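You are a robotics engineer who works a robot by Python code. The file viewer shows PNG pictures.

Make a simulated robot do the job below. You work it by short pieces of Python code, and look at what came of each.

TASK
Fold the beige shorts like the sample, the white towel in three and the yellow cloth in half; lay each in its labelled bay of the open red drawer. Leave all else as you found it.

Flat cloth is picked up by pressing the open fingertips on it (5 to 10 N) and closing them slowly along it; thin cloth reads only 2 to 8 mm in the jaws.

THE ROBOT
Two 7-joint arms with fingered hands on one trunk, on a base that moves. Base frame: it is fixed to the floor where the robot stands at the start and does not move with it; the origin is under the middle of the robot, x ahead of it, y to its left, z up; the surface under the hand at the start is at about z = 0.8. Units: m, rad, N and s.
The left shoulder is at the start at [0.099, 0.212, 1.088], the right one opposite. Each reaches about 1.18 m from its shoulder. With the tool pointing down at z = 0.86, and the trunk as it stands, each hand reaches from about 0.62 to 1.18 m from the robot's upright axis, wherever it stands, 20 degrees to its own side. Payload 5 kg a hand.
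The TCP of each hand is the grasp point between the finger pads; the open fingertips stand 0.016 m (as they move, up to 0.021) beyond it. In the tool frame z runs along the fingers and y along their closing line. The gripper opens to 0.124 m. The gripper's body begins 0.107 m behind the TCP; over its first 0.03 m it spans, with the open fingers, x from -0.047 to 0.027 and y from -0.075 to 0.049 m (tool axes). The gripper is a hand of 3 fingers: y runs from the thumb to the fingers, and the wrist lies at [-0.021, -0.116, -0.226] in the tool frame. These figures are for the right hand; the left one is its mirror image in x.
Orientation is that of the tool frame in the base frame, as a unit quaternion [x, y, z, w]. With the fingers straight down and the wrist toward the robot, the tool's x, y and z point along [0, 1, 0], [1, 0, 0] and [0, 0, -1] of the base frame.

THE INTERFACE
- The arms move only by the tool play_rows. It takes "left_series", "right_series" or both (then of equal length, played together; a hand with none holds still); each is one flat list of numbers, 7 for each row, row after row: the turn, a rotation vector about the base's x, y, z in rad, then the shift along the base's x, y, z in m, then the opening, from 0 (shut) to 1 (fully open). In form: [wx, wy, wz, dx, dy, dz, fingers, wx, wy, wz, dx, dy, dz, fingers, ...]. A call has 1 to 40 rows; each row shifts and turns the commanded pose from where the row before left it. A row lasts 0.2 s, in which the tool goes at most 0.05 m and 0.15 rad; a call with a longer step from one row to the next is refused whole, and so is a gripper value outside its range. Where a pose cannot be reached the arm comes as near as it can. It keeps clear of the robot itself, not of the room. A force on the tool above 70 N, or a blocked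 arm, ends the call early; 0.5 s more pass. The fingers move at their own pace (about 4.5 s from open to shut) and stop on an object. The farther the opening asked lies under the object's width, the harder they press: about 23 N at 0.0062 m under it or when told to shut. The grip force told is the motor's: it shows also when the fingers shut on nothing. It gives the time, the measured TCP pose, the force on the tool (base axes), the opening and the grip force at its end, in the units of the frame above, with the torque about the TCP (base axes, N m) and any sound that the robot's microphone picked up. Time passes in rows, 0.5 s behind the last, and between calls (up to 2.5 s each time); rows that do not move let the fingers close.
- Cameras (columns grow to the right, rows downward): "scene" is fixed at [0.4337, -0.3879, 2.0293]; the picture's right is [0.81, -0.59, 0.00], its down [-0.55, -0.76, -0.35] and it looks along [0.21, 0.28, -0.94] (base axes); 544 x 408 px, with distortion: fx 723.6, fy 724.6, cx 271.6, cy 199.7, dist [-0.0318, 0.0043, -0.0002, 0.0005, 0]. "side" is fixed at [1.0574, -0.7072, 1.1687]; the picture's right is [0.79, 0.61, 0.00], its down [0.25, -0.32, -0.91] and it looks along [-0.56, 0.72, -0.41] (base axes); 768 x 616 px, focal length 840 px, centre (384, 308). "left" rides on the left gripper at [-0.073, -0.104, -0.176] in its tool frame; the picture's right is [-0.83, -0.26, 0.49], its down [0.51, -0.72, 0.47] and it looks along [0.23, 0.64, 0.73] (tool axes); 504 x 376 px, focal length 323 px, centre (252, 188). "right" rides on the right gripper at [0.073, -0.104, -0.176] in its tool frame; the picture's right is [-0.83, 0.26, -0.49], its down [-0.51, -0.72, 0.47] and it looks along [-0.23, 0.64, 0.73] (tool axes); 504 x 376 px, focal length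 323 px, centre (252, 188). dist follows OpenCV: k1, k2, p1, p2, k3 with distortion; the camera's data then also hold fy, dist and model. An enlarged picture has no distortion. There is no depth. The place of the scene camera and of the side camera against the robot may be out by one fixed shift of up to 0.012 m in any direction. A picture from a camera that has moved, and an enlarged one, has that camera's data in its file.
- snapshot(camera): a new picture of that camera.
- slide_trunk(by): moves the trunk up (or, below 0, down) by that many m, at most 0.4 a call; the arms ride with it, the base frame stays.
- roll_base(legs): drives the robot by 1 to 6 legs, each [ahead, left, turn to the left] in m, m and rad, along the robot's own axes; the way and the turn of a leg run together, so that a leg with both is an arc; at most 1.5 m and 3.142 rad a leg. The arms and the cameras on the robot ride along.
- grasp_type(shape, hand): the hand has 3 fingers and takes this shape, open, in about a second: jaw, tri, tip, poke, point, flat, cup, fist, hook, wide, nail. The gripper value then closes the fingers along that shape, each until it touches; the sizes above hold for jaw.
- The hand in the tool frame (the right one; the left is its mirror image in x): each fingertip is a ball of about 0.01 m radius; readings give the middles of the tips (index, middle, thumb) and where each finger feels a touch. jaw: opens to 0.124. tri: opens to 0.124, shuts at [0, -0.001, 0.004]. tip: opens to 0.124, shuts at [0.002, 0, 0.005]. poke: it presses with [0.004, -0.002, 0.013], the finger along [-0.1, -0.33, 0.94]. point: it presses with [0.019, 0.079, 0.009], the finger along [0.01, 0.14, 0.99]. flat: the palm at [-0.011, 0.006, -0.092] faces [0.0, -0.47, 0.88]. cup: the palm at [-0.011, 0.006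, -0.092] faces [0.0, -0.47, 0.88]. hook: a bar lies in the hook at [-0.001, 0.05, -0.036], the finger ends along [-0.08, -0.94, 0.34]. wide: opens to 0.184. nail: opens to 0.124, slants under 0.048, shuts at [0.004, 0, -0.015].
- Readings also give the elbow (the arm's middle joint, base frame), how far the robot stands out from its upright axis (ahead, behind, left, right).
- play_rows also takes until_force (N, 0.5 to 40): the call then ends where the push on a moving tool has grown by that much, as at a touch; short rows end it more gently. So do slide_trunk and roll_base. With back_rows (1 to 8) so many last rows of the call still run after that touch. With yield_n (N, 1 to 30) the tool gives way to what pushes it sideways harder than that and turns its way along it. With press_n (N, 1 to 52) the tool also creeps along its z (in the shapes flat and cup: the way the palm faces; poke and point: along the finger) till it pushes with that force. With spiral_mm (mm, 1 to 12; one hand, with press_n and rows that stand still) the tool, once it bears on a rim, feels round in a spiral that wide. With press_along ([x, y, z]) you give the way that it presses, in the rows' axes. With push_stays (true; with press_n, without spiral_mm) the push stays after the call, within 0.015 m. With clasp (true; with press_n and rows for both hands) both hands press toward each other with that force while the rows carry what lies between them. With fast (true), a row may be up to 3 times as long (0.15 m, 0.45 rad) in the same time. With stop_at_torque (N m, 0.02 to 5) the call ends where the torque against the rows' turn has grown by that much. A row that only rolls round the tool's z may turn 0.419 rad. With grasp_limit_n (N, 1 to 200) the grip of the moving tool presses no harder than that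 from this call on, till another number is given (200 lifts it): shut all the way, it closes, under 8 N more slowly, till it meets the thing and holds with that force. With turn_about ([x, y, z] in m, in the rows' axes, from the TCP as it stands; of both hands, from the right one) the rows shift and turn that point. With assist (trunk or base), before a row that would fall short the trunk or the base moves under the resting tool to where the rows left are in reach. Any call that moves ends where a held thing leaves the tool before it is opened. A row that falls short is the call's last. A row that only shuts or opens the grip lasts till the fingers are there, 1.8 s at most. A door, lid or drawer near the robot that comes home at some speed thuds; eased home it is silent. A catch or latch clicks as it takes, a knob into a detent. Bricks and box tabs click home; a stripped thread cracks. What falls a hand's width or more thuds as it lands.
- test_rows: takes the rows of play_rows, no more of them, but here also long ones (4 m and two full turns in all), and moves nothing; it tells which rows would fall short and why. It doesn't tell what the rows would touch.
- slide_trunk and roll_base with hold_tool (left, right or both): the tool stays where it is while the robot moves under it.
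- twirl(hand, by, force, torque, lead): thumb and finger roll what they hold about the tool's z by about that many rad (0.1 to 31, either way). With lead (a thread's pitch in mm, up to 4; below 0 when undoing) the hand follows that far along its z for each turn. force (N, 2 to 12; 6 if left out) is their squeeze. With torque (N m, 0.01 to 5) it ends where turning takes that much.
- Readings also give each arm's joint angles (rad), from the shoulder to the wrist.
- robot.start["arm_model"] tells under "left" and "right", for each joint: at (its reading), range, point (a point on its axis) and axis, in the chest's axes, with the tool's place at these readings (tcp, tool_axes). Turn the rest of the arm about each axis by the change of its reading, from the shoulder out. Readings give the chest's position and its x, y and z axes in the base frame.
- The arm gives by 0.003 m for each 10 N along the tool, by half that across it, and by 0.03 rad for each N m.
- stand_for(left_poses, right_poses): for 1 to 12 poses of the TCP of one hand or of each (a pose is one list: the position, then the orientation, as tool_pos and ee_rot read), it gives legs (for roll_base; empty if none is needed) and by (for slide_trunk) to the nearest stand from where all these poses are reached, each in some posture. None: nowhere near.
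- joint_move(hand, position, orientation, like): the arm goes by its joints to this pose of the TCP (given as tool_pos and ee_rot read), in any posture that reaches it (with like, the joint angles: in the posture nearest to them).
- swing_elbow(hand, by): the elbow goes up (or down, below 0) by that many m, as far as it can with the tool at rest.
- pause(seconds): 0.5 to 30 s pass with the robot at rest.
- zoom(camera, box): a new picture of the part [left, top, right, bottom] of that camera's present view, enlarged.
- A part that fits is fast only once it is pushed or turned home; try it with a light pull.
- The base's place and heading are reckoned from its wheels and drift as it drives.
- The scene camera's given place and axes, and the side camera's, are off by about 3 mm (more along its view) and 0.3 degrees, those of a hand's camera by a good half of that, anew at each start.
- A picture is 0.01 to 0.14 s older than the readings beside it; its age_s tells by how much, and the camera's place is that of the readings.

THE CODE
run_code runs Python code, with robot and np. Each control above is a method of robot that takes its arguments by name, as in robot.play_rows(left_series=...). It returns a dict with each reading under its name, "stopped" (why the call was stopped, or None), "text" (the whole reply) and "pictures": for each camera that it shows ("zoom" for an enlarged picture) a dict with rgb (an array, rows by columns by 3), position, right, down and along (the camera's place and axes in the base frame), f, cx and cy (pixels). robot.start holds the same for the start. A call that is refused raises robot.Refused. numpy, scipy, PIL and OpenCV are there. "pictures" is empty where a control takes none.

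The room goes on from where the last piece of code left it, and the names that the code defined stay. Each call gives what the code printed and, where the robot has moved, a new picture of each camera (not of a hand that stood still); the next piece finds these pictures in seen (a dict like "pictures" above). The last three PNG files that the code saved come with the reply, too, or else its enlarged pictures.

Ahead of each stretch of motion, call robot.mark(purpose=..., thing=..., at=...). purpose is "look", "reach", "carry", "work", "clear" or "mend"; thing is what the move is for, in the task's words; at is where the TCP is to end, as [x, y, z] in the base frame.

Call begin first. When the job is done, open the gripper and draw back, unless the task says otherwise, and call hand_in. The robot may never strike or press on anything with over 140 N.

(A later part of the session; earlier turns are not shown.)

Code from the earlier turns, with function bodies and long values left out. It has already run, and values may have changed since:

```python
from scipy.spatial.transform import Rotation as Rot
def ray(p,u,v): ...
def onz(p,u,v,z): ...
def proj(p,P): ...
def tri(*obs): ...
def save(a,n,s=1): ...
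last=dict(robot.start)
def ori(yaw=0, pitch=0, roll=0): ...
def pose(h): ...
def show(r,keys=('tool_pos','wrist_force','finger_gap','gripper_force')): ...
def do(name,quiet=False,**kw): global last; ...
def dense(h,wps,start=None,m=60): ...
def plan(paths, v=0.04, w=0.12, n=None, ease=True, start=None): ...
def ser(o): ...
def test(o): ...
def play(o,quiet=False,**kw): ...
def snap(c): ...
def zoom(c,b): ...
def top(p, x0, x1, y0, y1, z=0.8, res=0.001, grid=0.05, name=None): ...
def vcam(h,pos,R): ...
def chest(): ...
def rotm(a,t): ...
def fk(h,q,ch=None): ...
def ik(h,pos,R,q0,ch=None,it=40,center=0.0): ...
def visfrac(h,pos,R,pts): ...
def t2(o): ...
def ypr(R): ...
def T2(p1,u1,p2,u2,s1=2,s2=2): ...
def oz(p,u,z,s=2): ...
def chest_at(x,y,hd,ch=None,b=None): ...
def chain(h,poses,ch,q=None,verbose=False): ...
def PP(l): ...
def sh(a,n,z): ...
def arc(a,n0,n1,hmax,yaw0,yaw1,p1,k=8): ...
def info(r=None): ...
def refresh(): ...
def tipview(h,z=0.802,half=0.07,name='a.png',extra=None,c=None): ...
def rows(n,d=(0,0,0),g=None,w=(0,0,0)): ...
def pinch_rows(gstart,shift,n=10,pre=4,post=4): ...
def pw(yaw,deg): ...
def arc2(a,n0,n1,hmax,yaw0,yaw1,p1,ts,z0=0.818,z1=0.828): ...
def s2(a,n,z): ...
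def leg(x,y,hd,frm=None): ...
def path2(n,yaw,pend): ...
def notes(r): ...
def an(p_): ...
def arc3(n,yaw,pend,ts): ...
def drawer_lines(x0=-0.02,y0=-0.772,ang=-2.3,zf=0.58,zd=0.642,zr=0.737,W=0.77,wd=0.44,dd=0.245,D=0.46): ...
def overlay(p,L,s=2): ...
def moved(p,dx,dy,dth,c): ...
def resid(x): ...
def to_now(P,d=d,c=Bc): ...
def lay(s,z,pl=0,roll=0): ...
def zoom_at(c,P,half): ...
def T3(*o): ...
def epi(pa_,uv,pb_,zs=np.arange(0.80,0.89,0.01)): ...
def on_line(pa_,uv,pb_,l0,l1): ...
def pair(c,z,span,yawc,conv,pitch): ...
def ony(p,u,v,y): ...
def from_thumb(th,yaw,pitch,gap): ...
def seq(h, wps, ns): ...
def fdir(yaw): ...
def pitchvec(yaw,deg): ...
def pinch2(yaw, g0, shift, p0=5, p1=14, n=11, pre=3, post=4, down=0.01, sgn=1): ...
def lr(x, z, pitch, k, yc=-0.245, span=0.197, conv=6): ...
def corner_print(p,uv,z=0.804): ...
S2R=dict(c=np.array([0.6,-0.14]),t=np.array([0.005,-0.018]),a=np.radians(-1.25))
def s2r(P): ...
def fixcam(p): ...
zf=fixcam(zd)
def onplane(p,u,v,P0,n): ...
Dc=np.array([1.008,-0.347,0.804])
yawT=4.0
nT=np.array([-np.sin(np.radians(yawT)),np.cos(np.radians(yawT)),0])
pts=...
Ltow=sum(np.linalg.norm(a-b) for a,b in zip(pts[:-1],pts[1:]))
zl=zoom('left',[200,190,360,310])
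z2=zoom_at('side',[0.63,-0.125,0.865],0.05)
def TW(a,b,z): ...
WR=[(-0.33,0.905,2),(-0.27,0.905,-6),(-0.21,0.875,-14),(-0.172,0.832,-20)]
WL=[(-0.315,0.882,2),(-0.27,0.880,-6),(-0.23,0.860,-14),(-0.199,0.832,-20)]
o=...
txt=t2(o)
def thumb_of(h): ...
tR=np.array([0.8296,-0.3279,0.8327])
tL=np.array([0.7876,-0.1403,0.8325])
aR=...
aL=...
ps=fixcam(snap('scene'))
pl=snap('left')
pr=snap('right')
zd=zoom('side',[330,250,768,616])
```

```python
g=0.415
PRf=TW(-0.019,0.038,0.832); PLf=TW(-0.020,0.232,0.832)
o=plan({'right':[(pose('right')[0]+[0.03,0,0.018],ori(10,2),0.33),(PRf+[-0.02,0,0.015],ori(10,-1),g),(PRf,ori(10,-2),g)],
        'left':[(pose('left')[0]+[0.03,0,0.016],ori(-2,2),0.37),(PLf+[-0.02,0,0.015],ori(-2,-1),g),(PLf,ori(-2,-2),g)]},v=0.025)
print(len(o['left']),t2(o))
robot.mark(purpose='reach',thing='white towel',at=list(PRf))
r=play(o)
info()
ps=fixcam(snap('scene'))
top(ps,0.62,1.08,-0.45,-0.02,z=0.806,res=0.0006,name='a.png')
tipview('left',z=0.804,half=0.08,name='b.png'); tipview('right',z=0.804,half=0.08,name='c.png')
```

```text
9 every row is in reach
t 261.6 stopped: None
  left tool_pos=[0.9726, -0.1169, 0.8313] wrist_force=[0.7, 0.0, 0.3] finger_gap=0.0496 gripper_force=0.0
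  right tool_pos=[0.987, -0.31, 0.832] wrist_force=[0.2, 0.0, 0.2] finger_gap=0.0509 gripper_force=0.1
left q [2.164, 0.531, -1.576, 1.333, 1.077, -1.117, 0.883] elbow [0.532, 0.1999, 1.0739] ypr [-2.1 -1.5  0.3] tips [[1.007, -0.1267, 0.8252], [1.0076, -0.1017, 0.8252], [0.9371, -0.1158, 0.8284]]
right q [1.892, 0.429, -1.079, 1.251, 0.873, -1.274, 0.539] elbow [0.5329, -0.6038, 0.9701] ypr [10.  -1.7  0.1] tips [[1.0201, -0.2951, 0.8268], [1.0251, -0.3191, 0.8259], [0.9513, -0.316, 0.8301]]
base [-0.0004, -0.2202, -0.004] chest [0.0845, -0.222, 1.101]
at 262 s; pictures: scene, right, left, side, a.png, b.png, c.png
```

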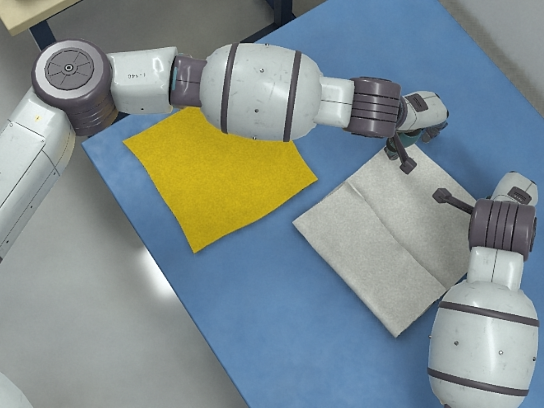

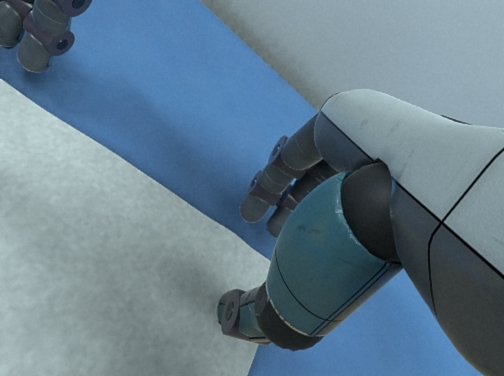

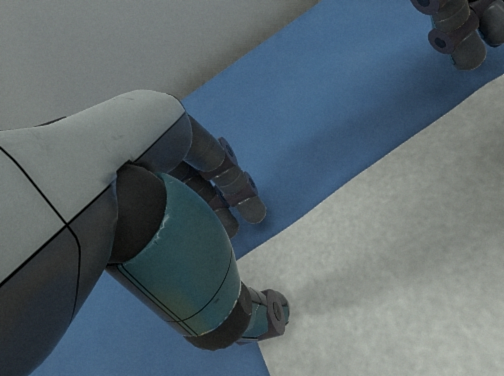

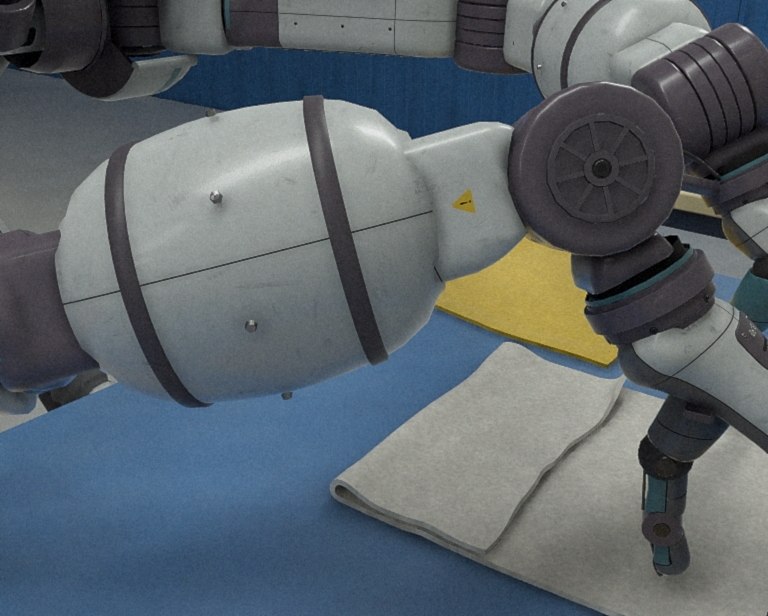

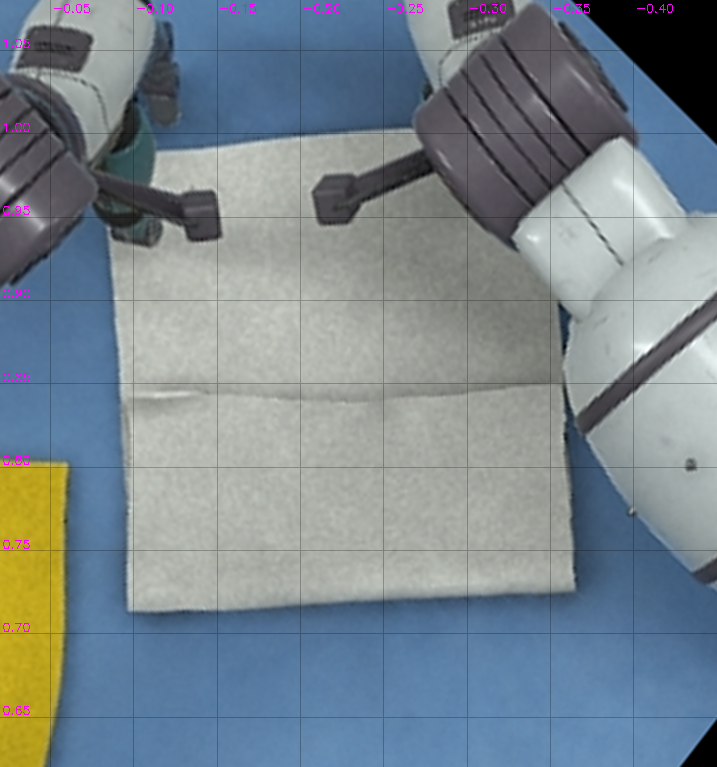

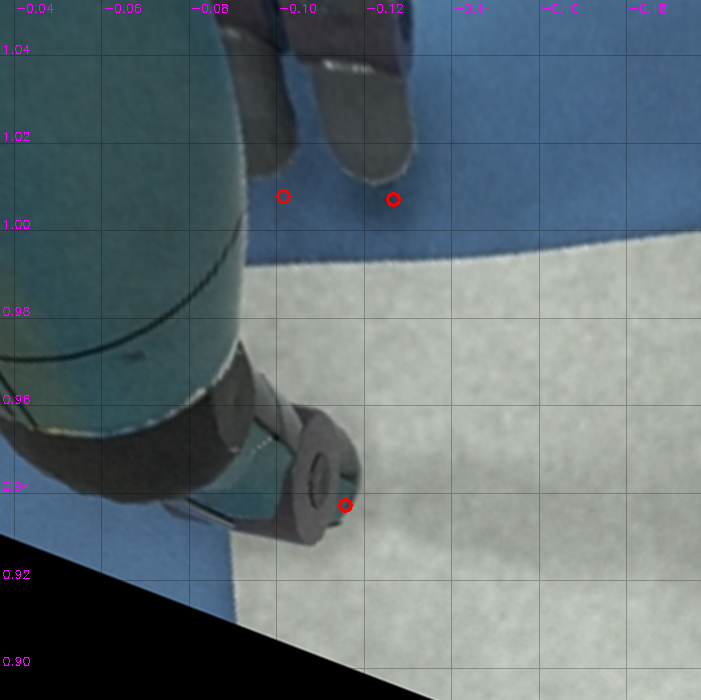

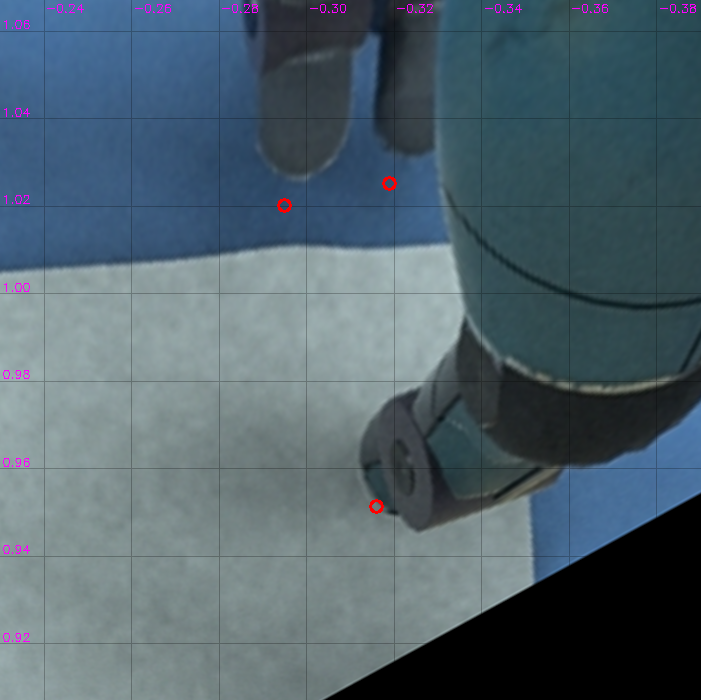

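```python
aR=pinch2(10,g,-fdir(10)*0.021,p0=2,p1=6,sgn=-1); aL=pinch2(-2,g,-fdir(-2)*0.021,p0=2,p1=6,sgn=-1)
aR[0,3:6]+=[0.004,0,0]; aL[0,3:6]+=[0,-0.004,0]
print(t2({'right':aR,'left':aL}))
robot.mark(purpose='reach',thing='white towel',at=[0.97,-0.313,0.816])
r=play({'right':aR,'left':aL},press_n=9)
info()
ps=fixcam(snap('scene')); pl=snap('left'); pr=snap('right')
top(ps,0.62,1.08,-0.45,-0.02,z=0.806,res=0.0006,name='a.png')
save(np.hstack([pl['rgb'],pr['rgb']]),'c.png',1.5)
```

```text
every row is in reach
t 265.9 stopped: None
  left tool_pos=[0.9513, -0.1211, 0.8145] wrist_force=[3.2, -2.2, 8.3] finger_gap=0.0082 gripper_force=22.9
  right tool_pos=[0.9698, -0.3118, 0.8155] wrist_force=[1.7, 3.1, 9.3] finger_gap=0.0106 gripper_force=23.6
left q [2.14, 0.534, -1.562, 1.353, 1.107, -1.159, 0.881] elbow [0.5312, 0.202, 1.064] ypr [-2.  -5.  -0.1] tips [[0.9637, -0.1298, 0.8096], [0.9606, -0.106, 0.8117], [0.9454, -0.1218, 0.8143]]
right q [1.871, 0.433, -1.072, 1.26, 0.894, -1.316, 0.531] elbow [0.5301, -0.6061, 0.9609] ypr [10.3 -5.   0. ] tips [[0.9819, -0.3008, 0.8098], [0.9852, -0.3247, 0.8107], [0.9625, -0.3114, 0.815]]
base [-0.0004, -0.2202, -0.004] chest [0.0833, -0.2215, 1.1012]
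at 266 s; pictures: scene, right, left, side, a.png, c.png
```

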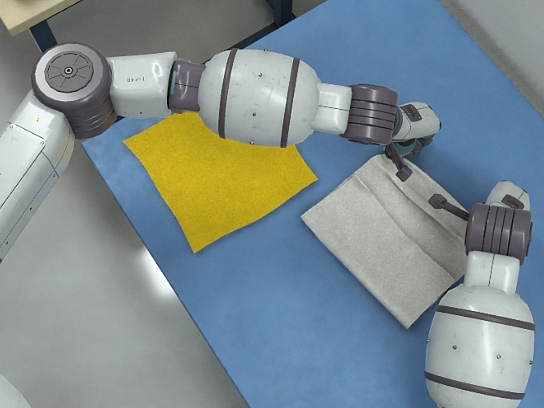

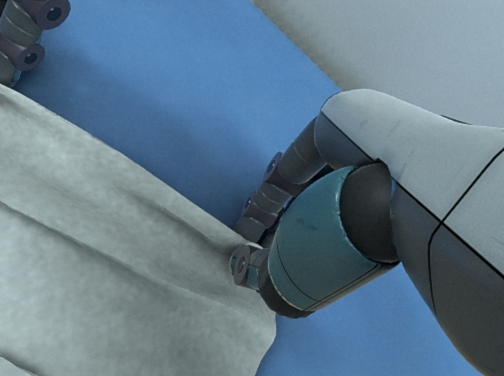

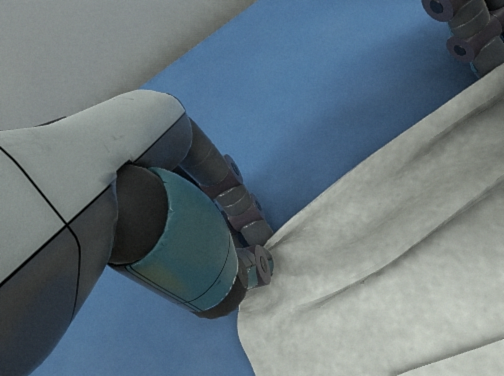

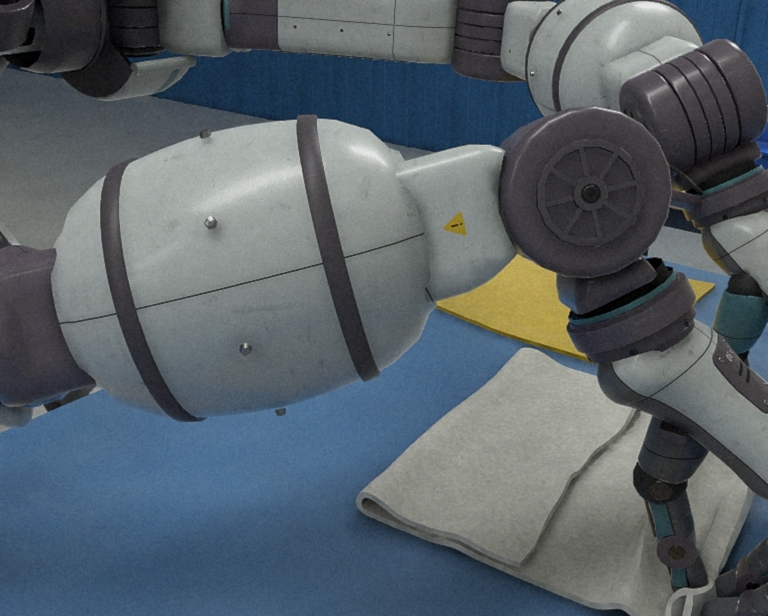

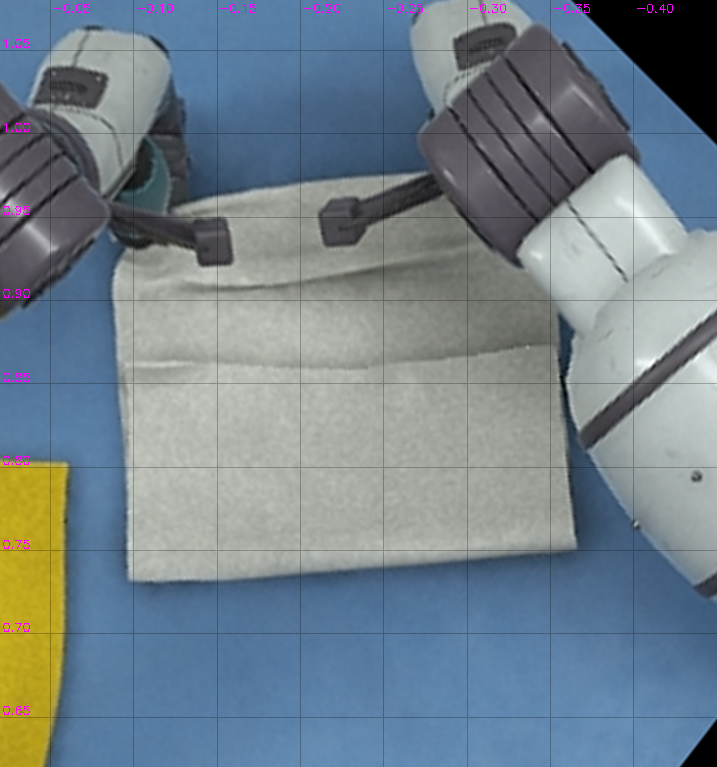

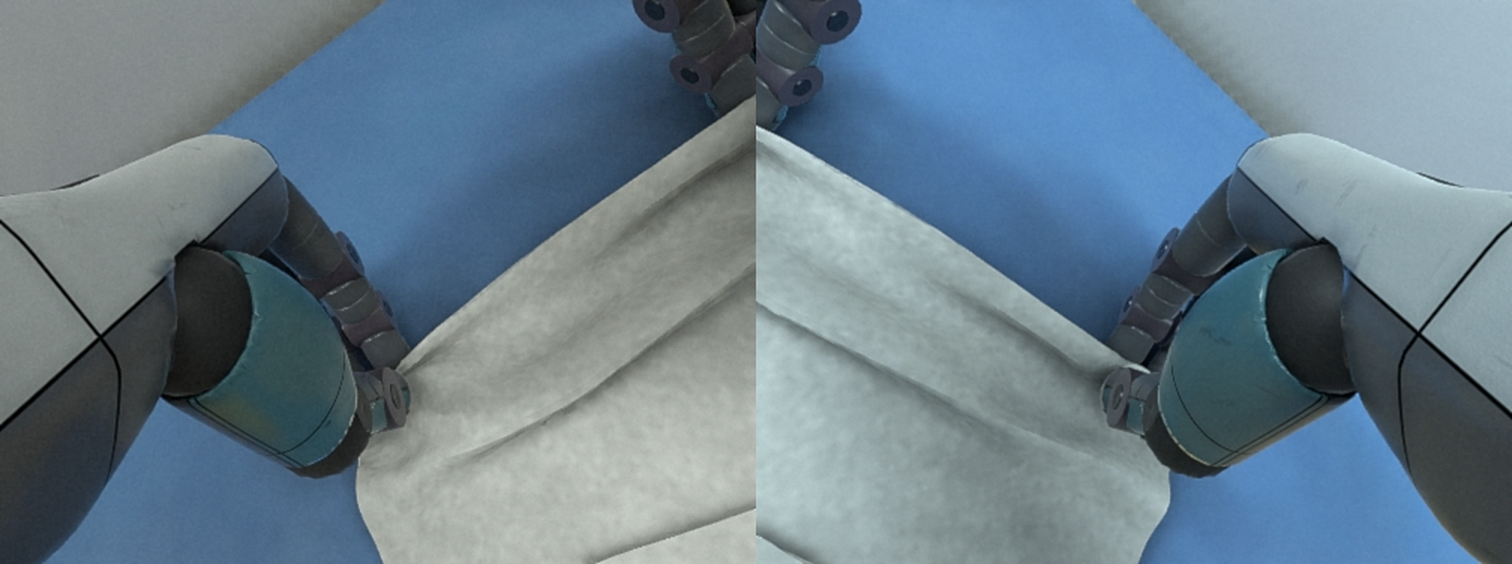

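```python
pl_,Rl=pose('left'); pr_,Rr=pose('right')
f=fdir(yawT)
o=plan({'left':[(pl_-f*0.008+[0,0,0.03],ori(-2,-3),0),(pl_-f*0.05+[0,0,0.07],ori(-2,3),0)],'right':[(pr_-f*0.008+[0,0,0.03],ori(10,-3),0),(pr_-f*0.05+[0,0,0.07],ori(10,3),0)]},v=0.016)
print(len(o['left']),t2(o))
robot.mark(purpose='work',thing='white towel',at=list(pr_-f*0.05+[0,0,0.07]))
r=play(o)
info()
ps=fixcam(snap('scene')); pl=snap('left'); pr=snap('right')
top(ps,0.62,1.08,-0.45,-0.02,z=0.806,res=0.0006,name='a.png')
zd=zoom('side',[340,300,768,616]); save(zd['rgb'],'b.png',1.3)
save(np.hstack([pl['rgb'],pr['rgb']]),'c.png',1.5)
```

```text
8 every row is in reach
t 268.0 stopped: None
  left tool_pos=[0.9017, -0.1234, 0.8789] wrist_force=[0.9, -2.2, 0.7] finger_gap=0.0049 gripper_force=23.2
  right tool_pos=[0.9194, -0.3163, 0.879] wrist_force=[-0.2, 1.6, -0.2] finger_gap=0.0068 gripper_force=23.5
left q [2.192, 0.649, -1.543, 1.637, 0.979, -1.218, 1.056] elbow [0.5041, 0.25, 1.088] ypr [-1.9  2.4  0.2] tips [[0.9137, -0.1331, 0.8743], [0.9088, -0.1083, 0.8773], [0.8956, -0.1247, 0.8779]]
right q [1.862, 0.555, -1.042, 1.56, 0.834, -1.368, 0.674] elbow [0.505, -0.6601, 0.9679] ypr [ 9.9  2.  -0.3] tips [[0.9324, -0.3066, 0.8755], [0.934, -0.3286, 0.8739], [0.9123, -0.3158, 0.8776]]
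base [-0.0004, -0.2202, -0.004] chest [0.0847, -0.2217, 1.1016]
at 268 s; pictures: scene, right, left, side, a.png, b.png, c.png
```

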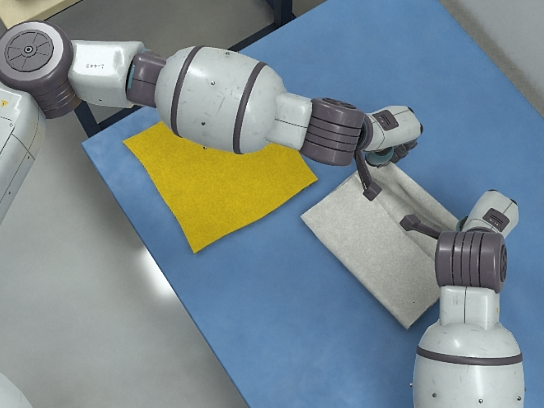

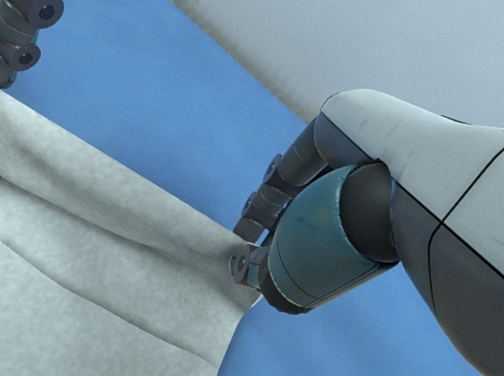

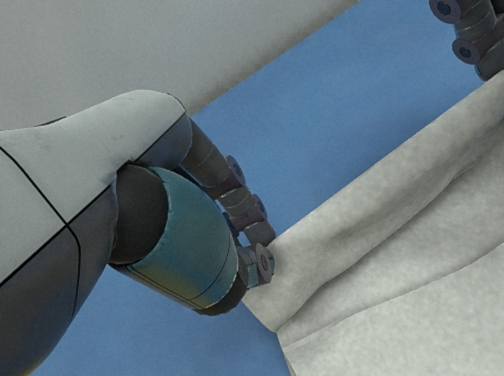

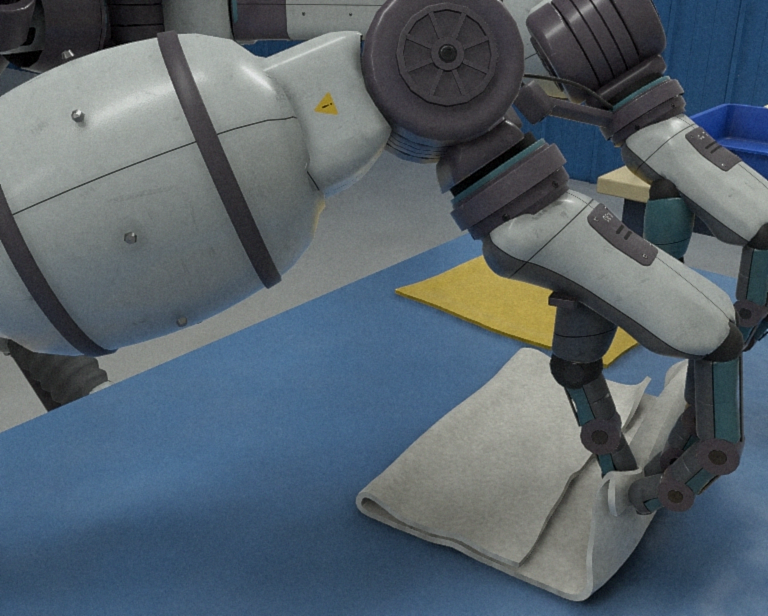

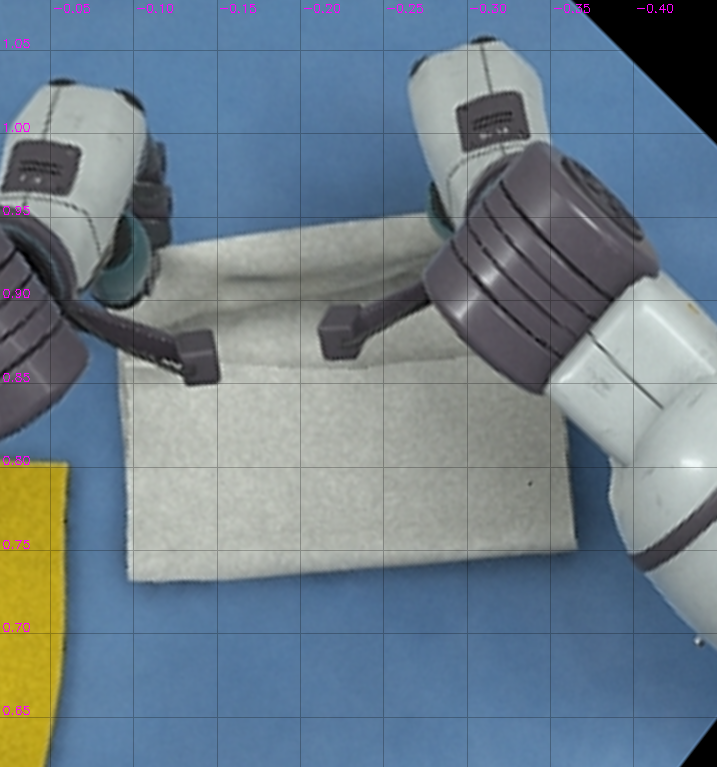

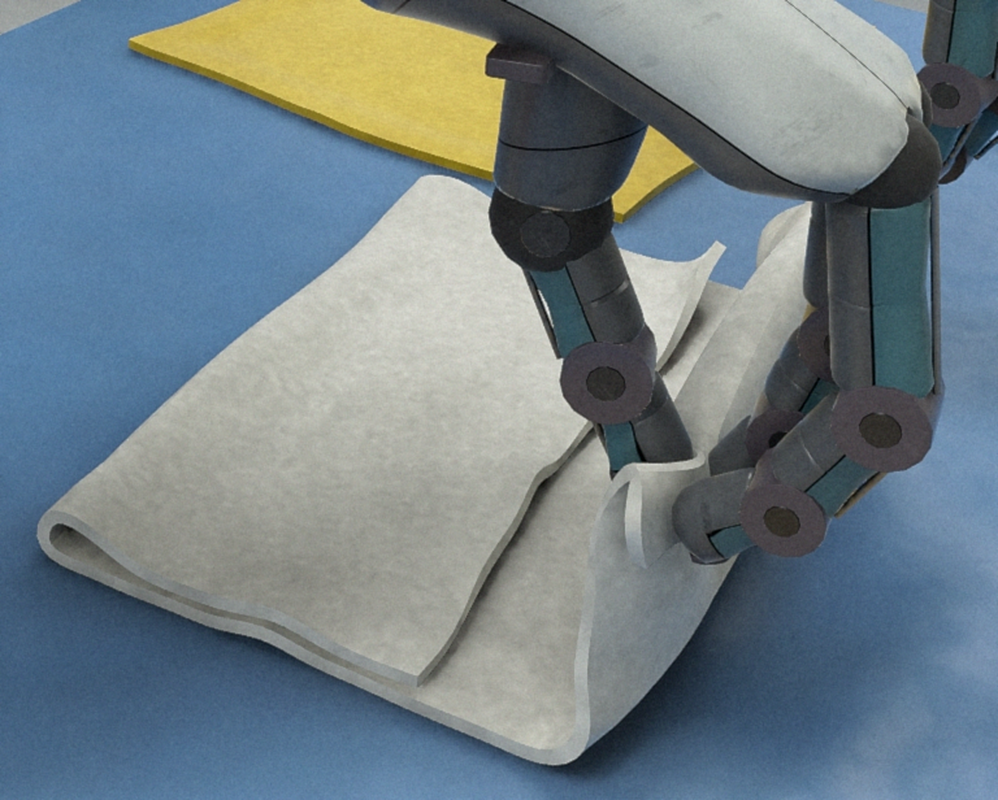

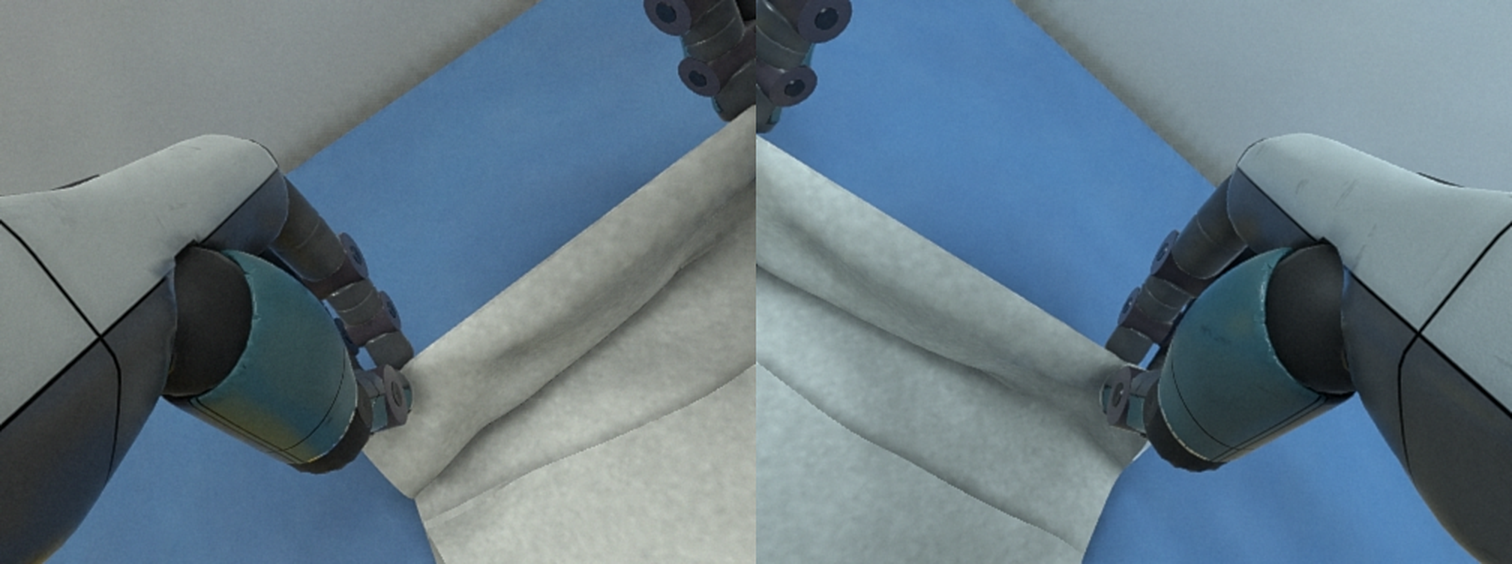

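```python
NR=np.array([0.751,-0.365,0.804]); yawT=4.2; nT=np.array([-np.sin(np.radians(yawT)),np.cos(np.radians(yawT)),0])
def TW(a,b,z): 
    P=NR+a*fdir(yawT)+b*nT; P[2]=z; return P
for h in ('left','right'):
    p_,_=pose(h); print(h,(p_-NR)@fdir(yawT),(p_-NR)@nT)
Wf=[(0.125,0.888,8),(0.085,0.868,14),(0.060,0.835,18)]
o=plan({'right':[(TW(a,0.0375,z),ori(10,p),0) for a,z,p in Wf],'left':[(TW(a,0.2285,z),ori(-2,p),0) for a,z,p in Wf]},v=0.016)
txt=t2(o); print(len(o['left']),txt)
robot.mark(purpose='work',thing='white towel',at=list(TW(0.06,0.0375,0.835)))
r=play(o)
info()
ps=fixcam(snap('scene')); pl=snap('left'); pr=snap('right')
top(ps,0.62,1.0,-0.45,-0.02,z=0.81,res=0.0006,name='a.png')
zd=zoom('side',[340,300,768,616]); save(zd['rgb'],'b.png',1.3)
save(np.hstack([pl['rgb'],pr['rgb']]),'c.png',1.5)
```

```text
left 0.1679896401437616 0.22991418139029496
right 0.1715144581647144 0.036235902644537896
10 every row is in reach
t 270.4 stopped: None
  left tool_pos=[0.7934, -0.1329, 0.8354] wrist_force=[0.7, -0.8, 0.3] finger_gap=0.0036 gripper_force=22.7
  right tool_pos=[0.8082, -0.3236, 0.835] wrist_force=[0.6, 0.4, 0.1] finger_gap=0.0068 gripper_force=22.6
left q [2.091, 0.798, -1.614, 2.08, 0.497, -1.276, 1.438] elbow [0.459, 0.307, 1.05] ypr [-2.1 17.8  0.2] tips [[0.8069, -0.1423, 0.8337], [0.7986, -0.1175, 0.8352], [0.7878, -0.1342, 0.8329]]
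right q [1.621, 0.773, -1.037, 2.044, 0.476, -1.251, 0.969] elbow [0.415, -0.7459, 0.9071] ypr [ 9.8 18.2  0.2] tips [[0.8235, -0.3135, 0.8351], [0.8243, -0.3363, 0.8343], [0.8029, -0.3229, 0.8325]]
base [-0.0003, -0.2202, -0.004] chest [0.0848, -0.2218, 1.1017]
at 271 s; pictures: scene, right, left, side, a.png, b.png, c.png
```

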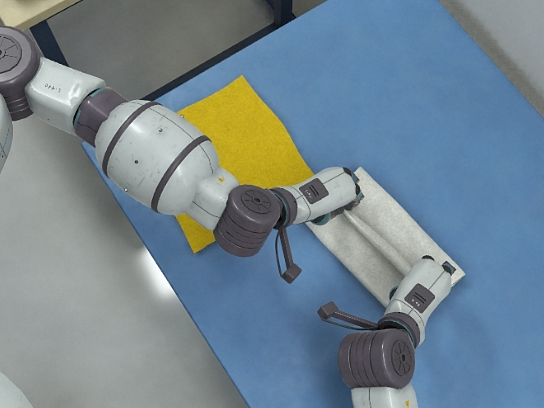

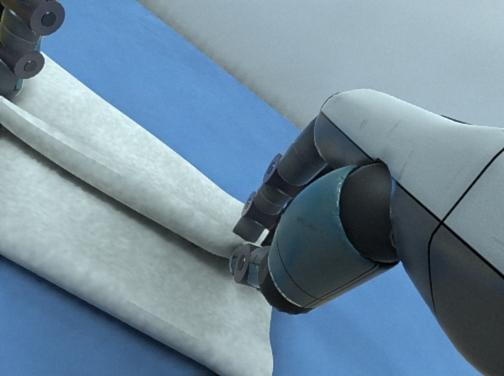

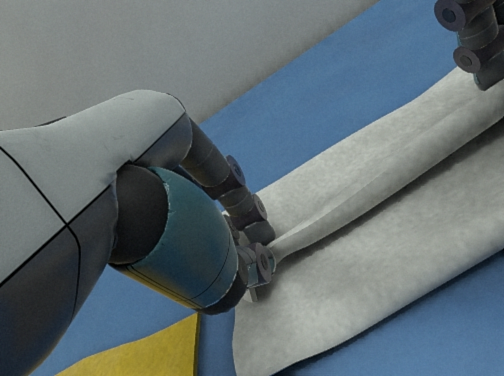

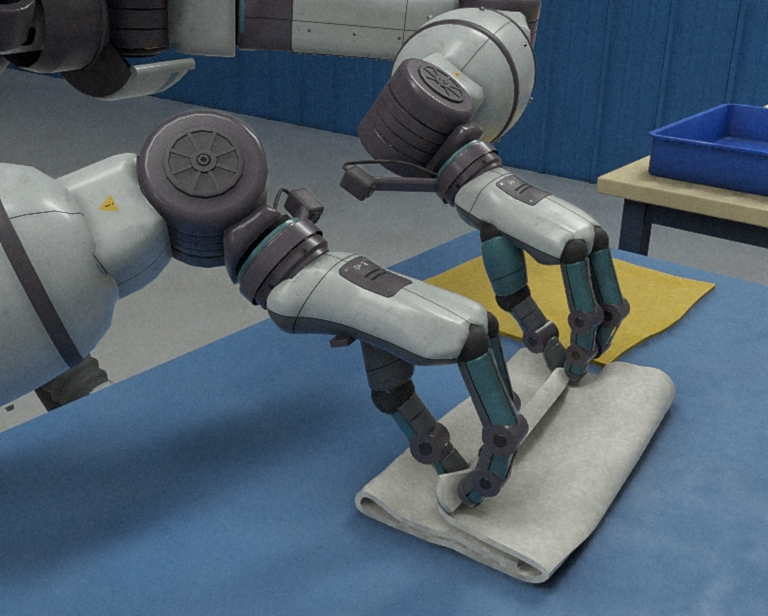

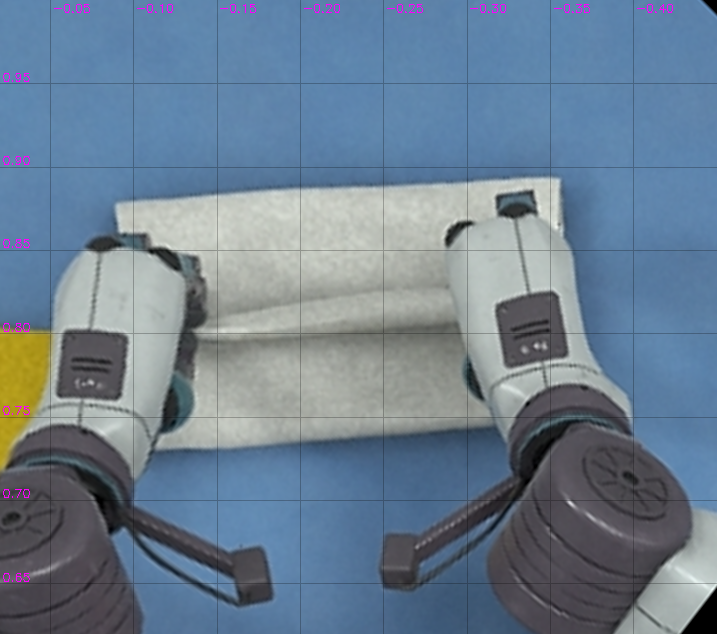

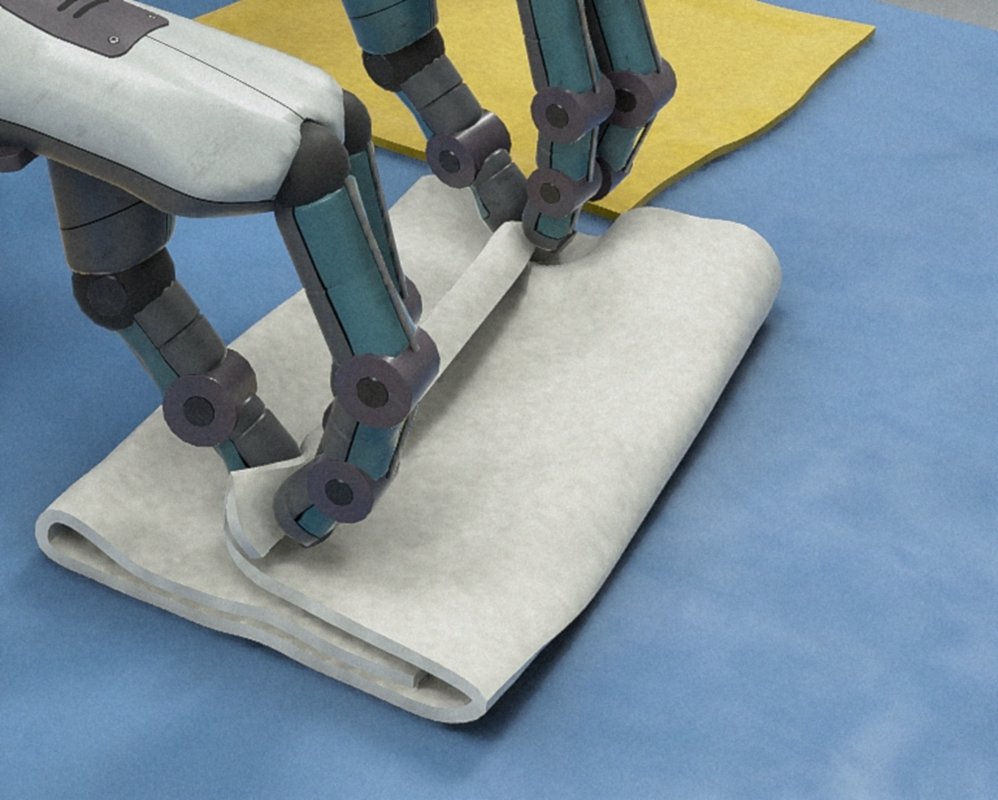

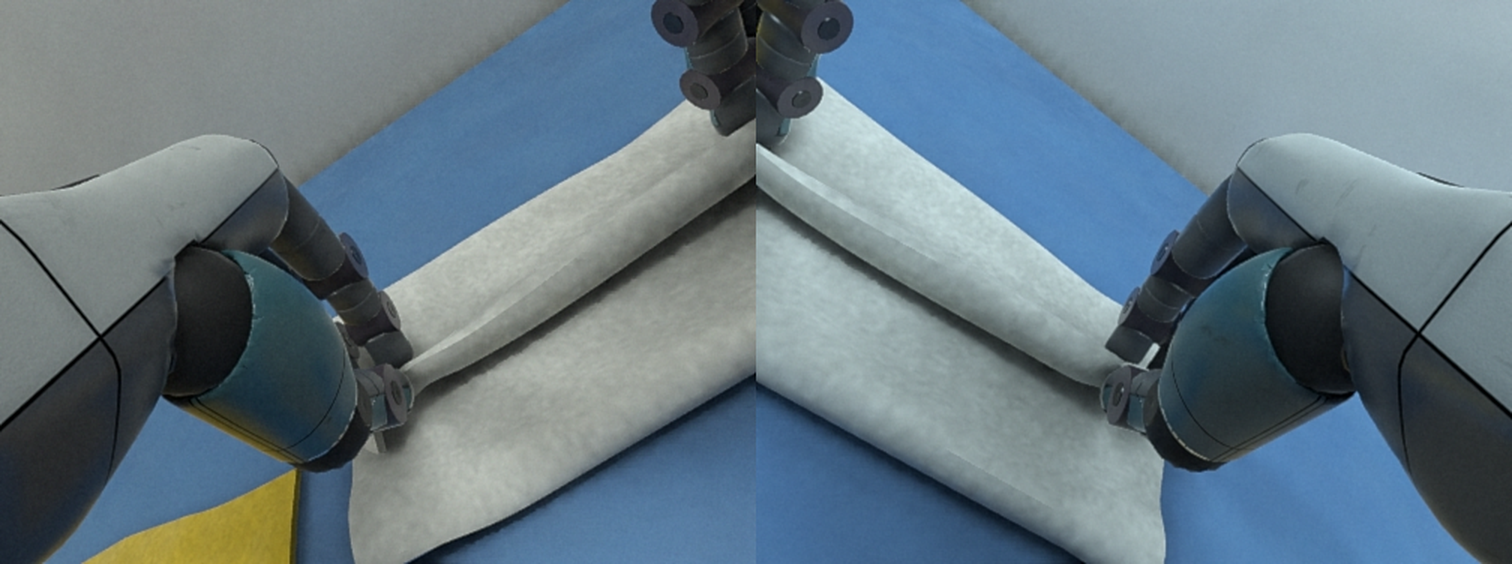

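```python
def from_fingers(pf,yaw,pitch,gap):
    R=ori(yaw,pitch); return (pf-R.apply([0,(gap/2+0.009),0.0047]),R,gap/0.124)
f=fdir(yawT)
def fing_of(h,yaw,pitch):
    p_,_=pose(h); return p_+ori(yaw,pitch).apply([0,0.012,0.0047])
fR=fing_of('right',10,18)-f*0.011; fL=fing_of('left',-2,18)-f*0.014
aR=seq('right',[(pose('right')[0]-f*0.011,ori(10,18),0),from_fingers(fR+[0,0,0.002],10,8,0.014),from_fingers(fR+[0,0,0.004],10,-3,0.056),from_fingers(fR+[0,0,0.004],10,-3,0.056)],[3,3,7,1])
aL=seq('left',[(pose('left')[0]-f*0.014,ori(-2,18),0),from_fingers(fL+[0,0,0.002],-2,8,0.014),from_fingers(fL+[0,0,0.004],-2,-3,0.056),from_fingers(fL+[0,0,0.004],-2,-3,0.056)],[3,3,7,1])
print(t2({'right':aR,'left':aL}))
robot.mark(purpose='work',thing='white towel',at=list(pose('right')[0]-f*0.011))
r=play({'right':aR,'left':aL})
info()
ps=fixcam(snap('scene')); pl=snap('left'); pr=snap('right')
top(ps,0.62,1.0,-0.45,-0.02,z=0.81,res=0.0006,name='a.png')
zd=zoom('side',[340,300,768,616]); save(zd['rgb'],'b.png',1.3)
save(np.hstack([pl['rgb'],pr['rgb']]),'c.png',1.5)
```

```text
every row is in reach
t 273.8 stopped: None
  left tool_pos=[0.7559, -0.1328, 0.8445] wrist_force=[0.5, -0.2, 0.4] finger_gap=0.0526 gripper_force=0.0
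  right tool_pos=[0.7736, -0.3285, 0.8448] wrist_force=[0.1, -0.1, -0.2] finger_gap=0.0532 gripper_force=0.0
left q [2.162, 0.768, -1.559, 1.997, 0.979, -1.363, 1.257] elbow [0.4699, 0.2961, 1.077] ypr [-1.9 -2.8 -0. ] tips [[0.7932, -0.1432, 0.8377], [0.7947, -0.1184, 0.837], [0.7179, -0.131, 0.8427]]
right q [1.751, 0.717, -1.03, 1.946, 0.867, -1.518, 0.853] elbow [0.4511, -0.7251, 0.9408] ypr [10.  -2.9 -0.1] tips [[0.8076, -0.3135, 0.838], [0.8129, -0.337, 0.8377], [0.7349, -0.3351, 0.8424]]
base [-0.0004, -0.2202, -0.004] chest [0.0848, -0.2218, 1.1014]
at 274 s; pictures: scene, right, left, side, a.png, b.png, c.png
```

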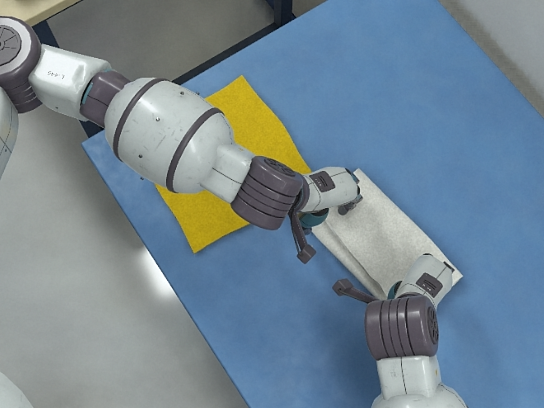

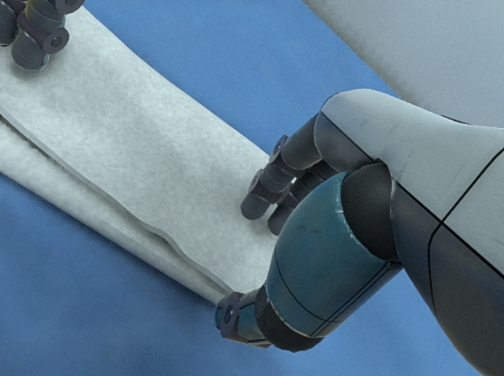

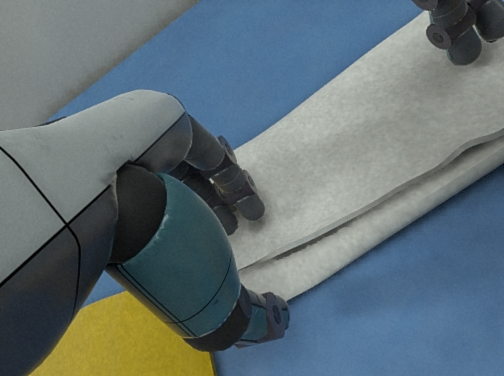

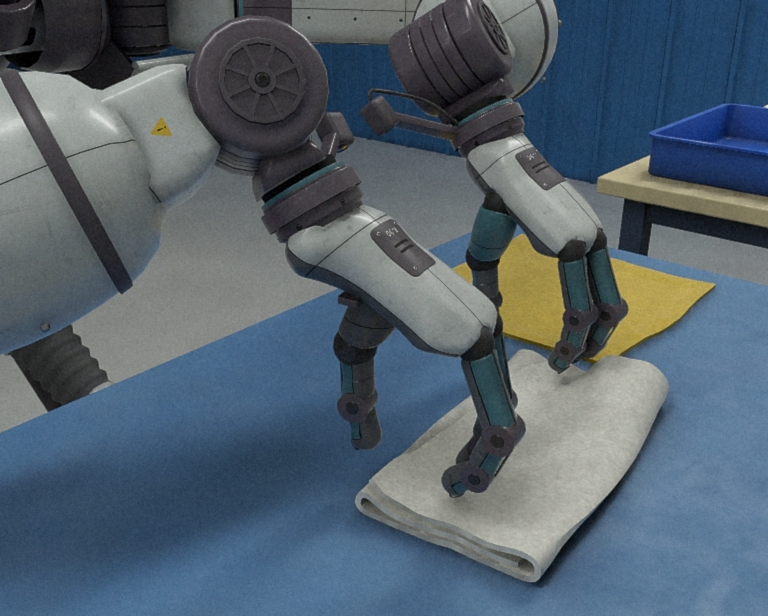

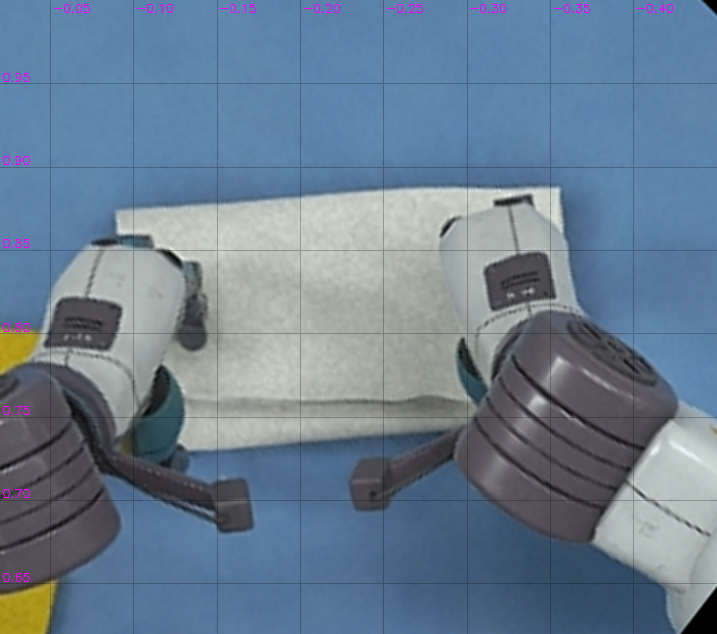

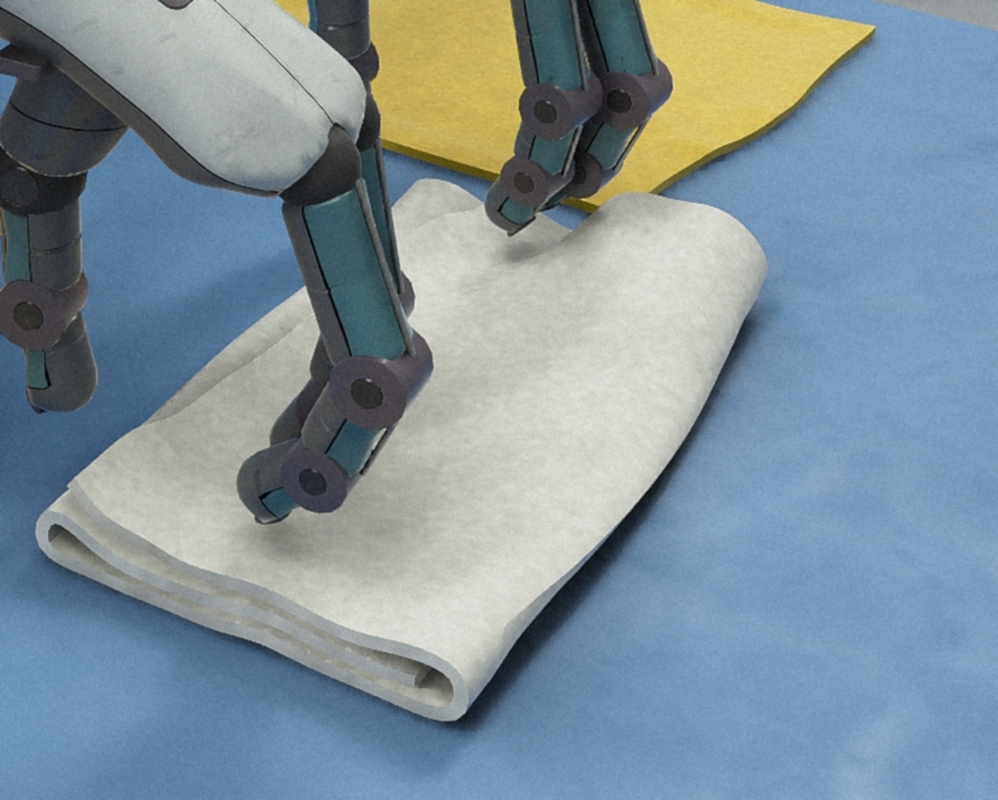

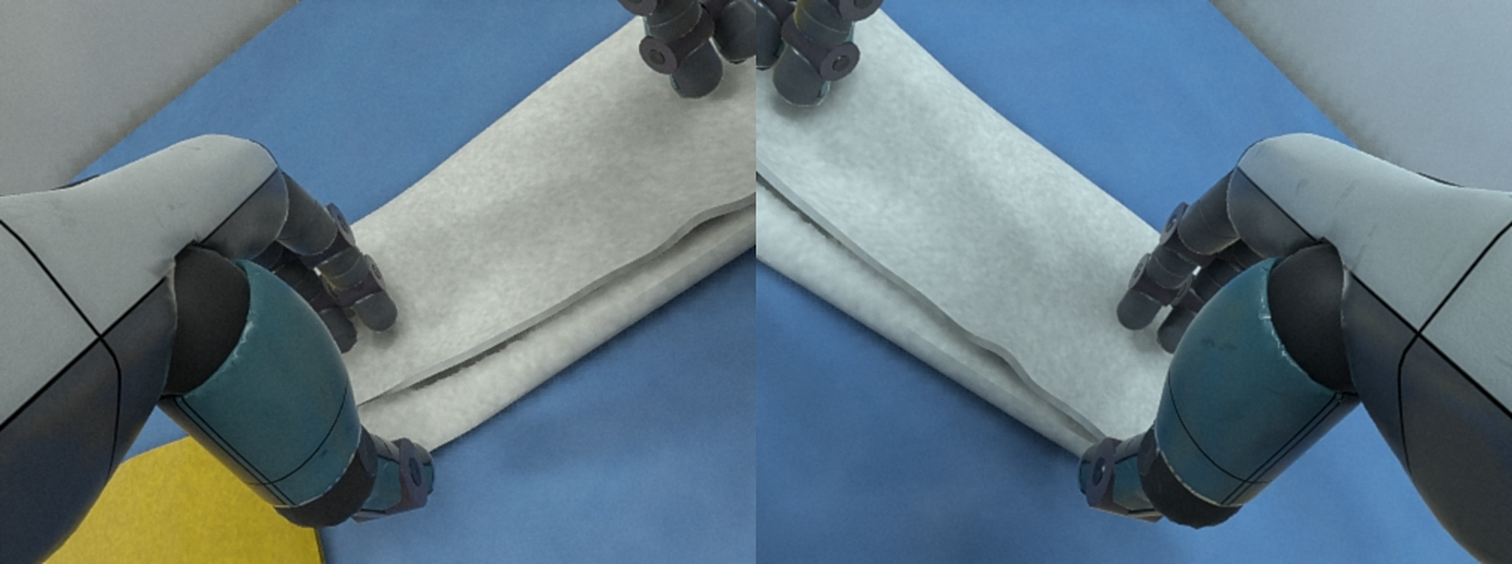

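```python
def two_tips(th,yaw,sep,dz):
    # thumb centre at th, finger centres sep ahead and dz higher
    pitch=np.degrees(np.arcsin((dz+0.0013)/sep)); return from_thumb(np.array(th),yaw,pitch,sep-0.0205)
thL=TW(-0.012,0.224,0.812); thR=TW(-0.015,0.044,0.820)
wL=[two_tips(thL+[0,0,0.018],-5,0.088,0.008),two_tips(thL,-5,0.088,0.0095),two_tips(thL,-5,0.067,0.0095),two_tips(thL,-5,0.067,0.0095)]
wR=[two_tips(thR+[0,0,0.012],13,0.072,0.007),two_tips(thR,13,0.072,0.008),two_tips(thR,13,0.072,0.008),two_tips(thR,13,0.072,0.008)]
aL=seq('left',wL,[3,4,6,2]); aR=seq('right',wR,[3,4,6,2])
print(t2({'right':aR,'left':aL}),wL[2][0],wR[2][0])
robot.mark(purpose='work',thing='white towel',at=list(wL[2][0]))
r=play({'right':aR,'left':aL})
info()
ps=fixcam(snap('scene')); pl=snap('left'); pr=snap('right')
top(ps,0.62,1.0,-0.45,-0.02,z=0.81,res=0.0006,name='a.png')
zd=zoom('side',[340,300,768,616]); save(zd['rgb'],'b.png',1.3)
save(np.hstack([pl['rgb'],pr['rgb']]),'c.png',1.5)
```

```text
every row is in reach [ 0.7552 -0.1453  0.8211] [ 0.7674 -0.3142  0.8284]
t 276.9 stopped: None
  left tool_pos=[0.7544, -0.145, 0.8219] wrist_force=[0.1, -0.2, 1.1] finger_gap=0.0452 gripper_force=0.0
  right tool_pos=[0.7682, -0.3145, 0.8289] wrist_force=[0.4, 0.1, -0.1] finger_gap=0.0515 gripper_force=0.1
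left q [2.098, 0.799, -1.597, 2.105, 0.675, -1.285, 1.363] elbow [0.4591, 0.3069, 1.051] ypr [-5.   9.  -0.2] tips [[0.7862, -0.1557, 0.8225], [0.7892, -0.1319, 0.8224], [0.7212, -0.142, 0.8129]]
right q [1.676, 0.764, -1.047, 2.053, 0.696, -1.365, 0.895] elbow [0.427, -0.743, 0.9209] ypr [13.   7.3  0.2] tips [[0.7998, -0.2977, 0.8291], [0.8064, -0.3226, 0.8286], [0.7325, -0.3228, 0.8215]]
base [-0.0004, -0.2202, -0.004] chest [0.0851, -0.2219, 1.1007]
at 277 s; pictures: scene, right, left, side, a.png, b.png, c.png
```

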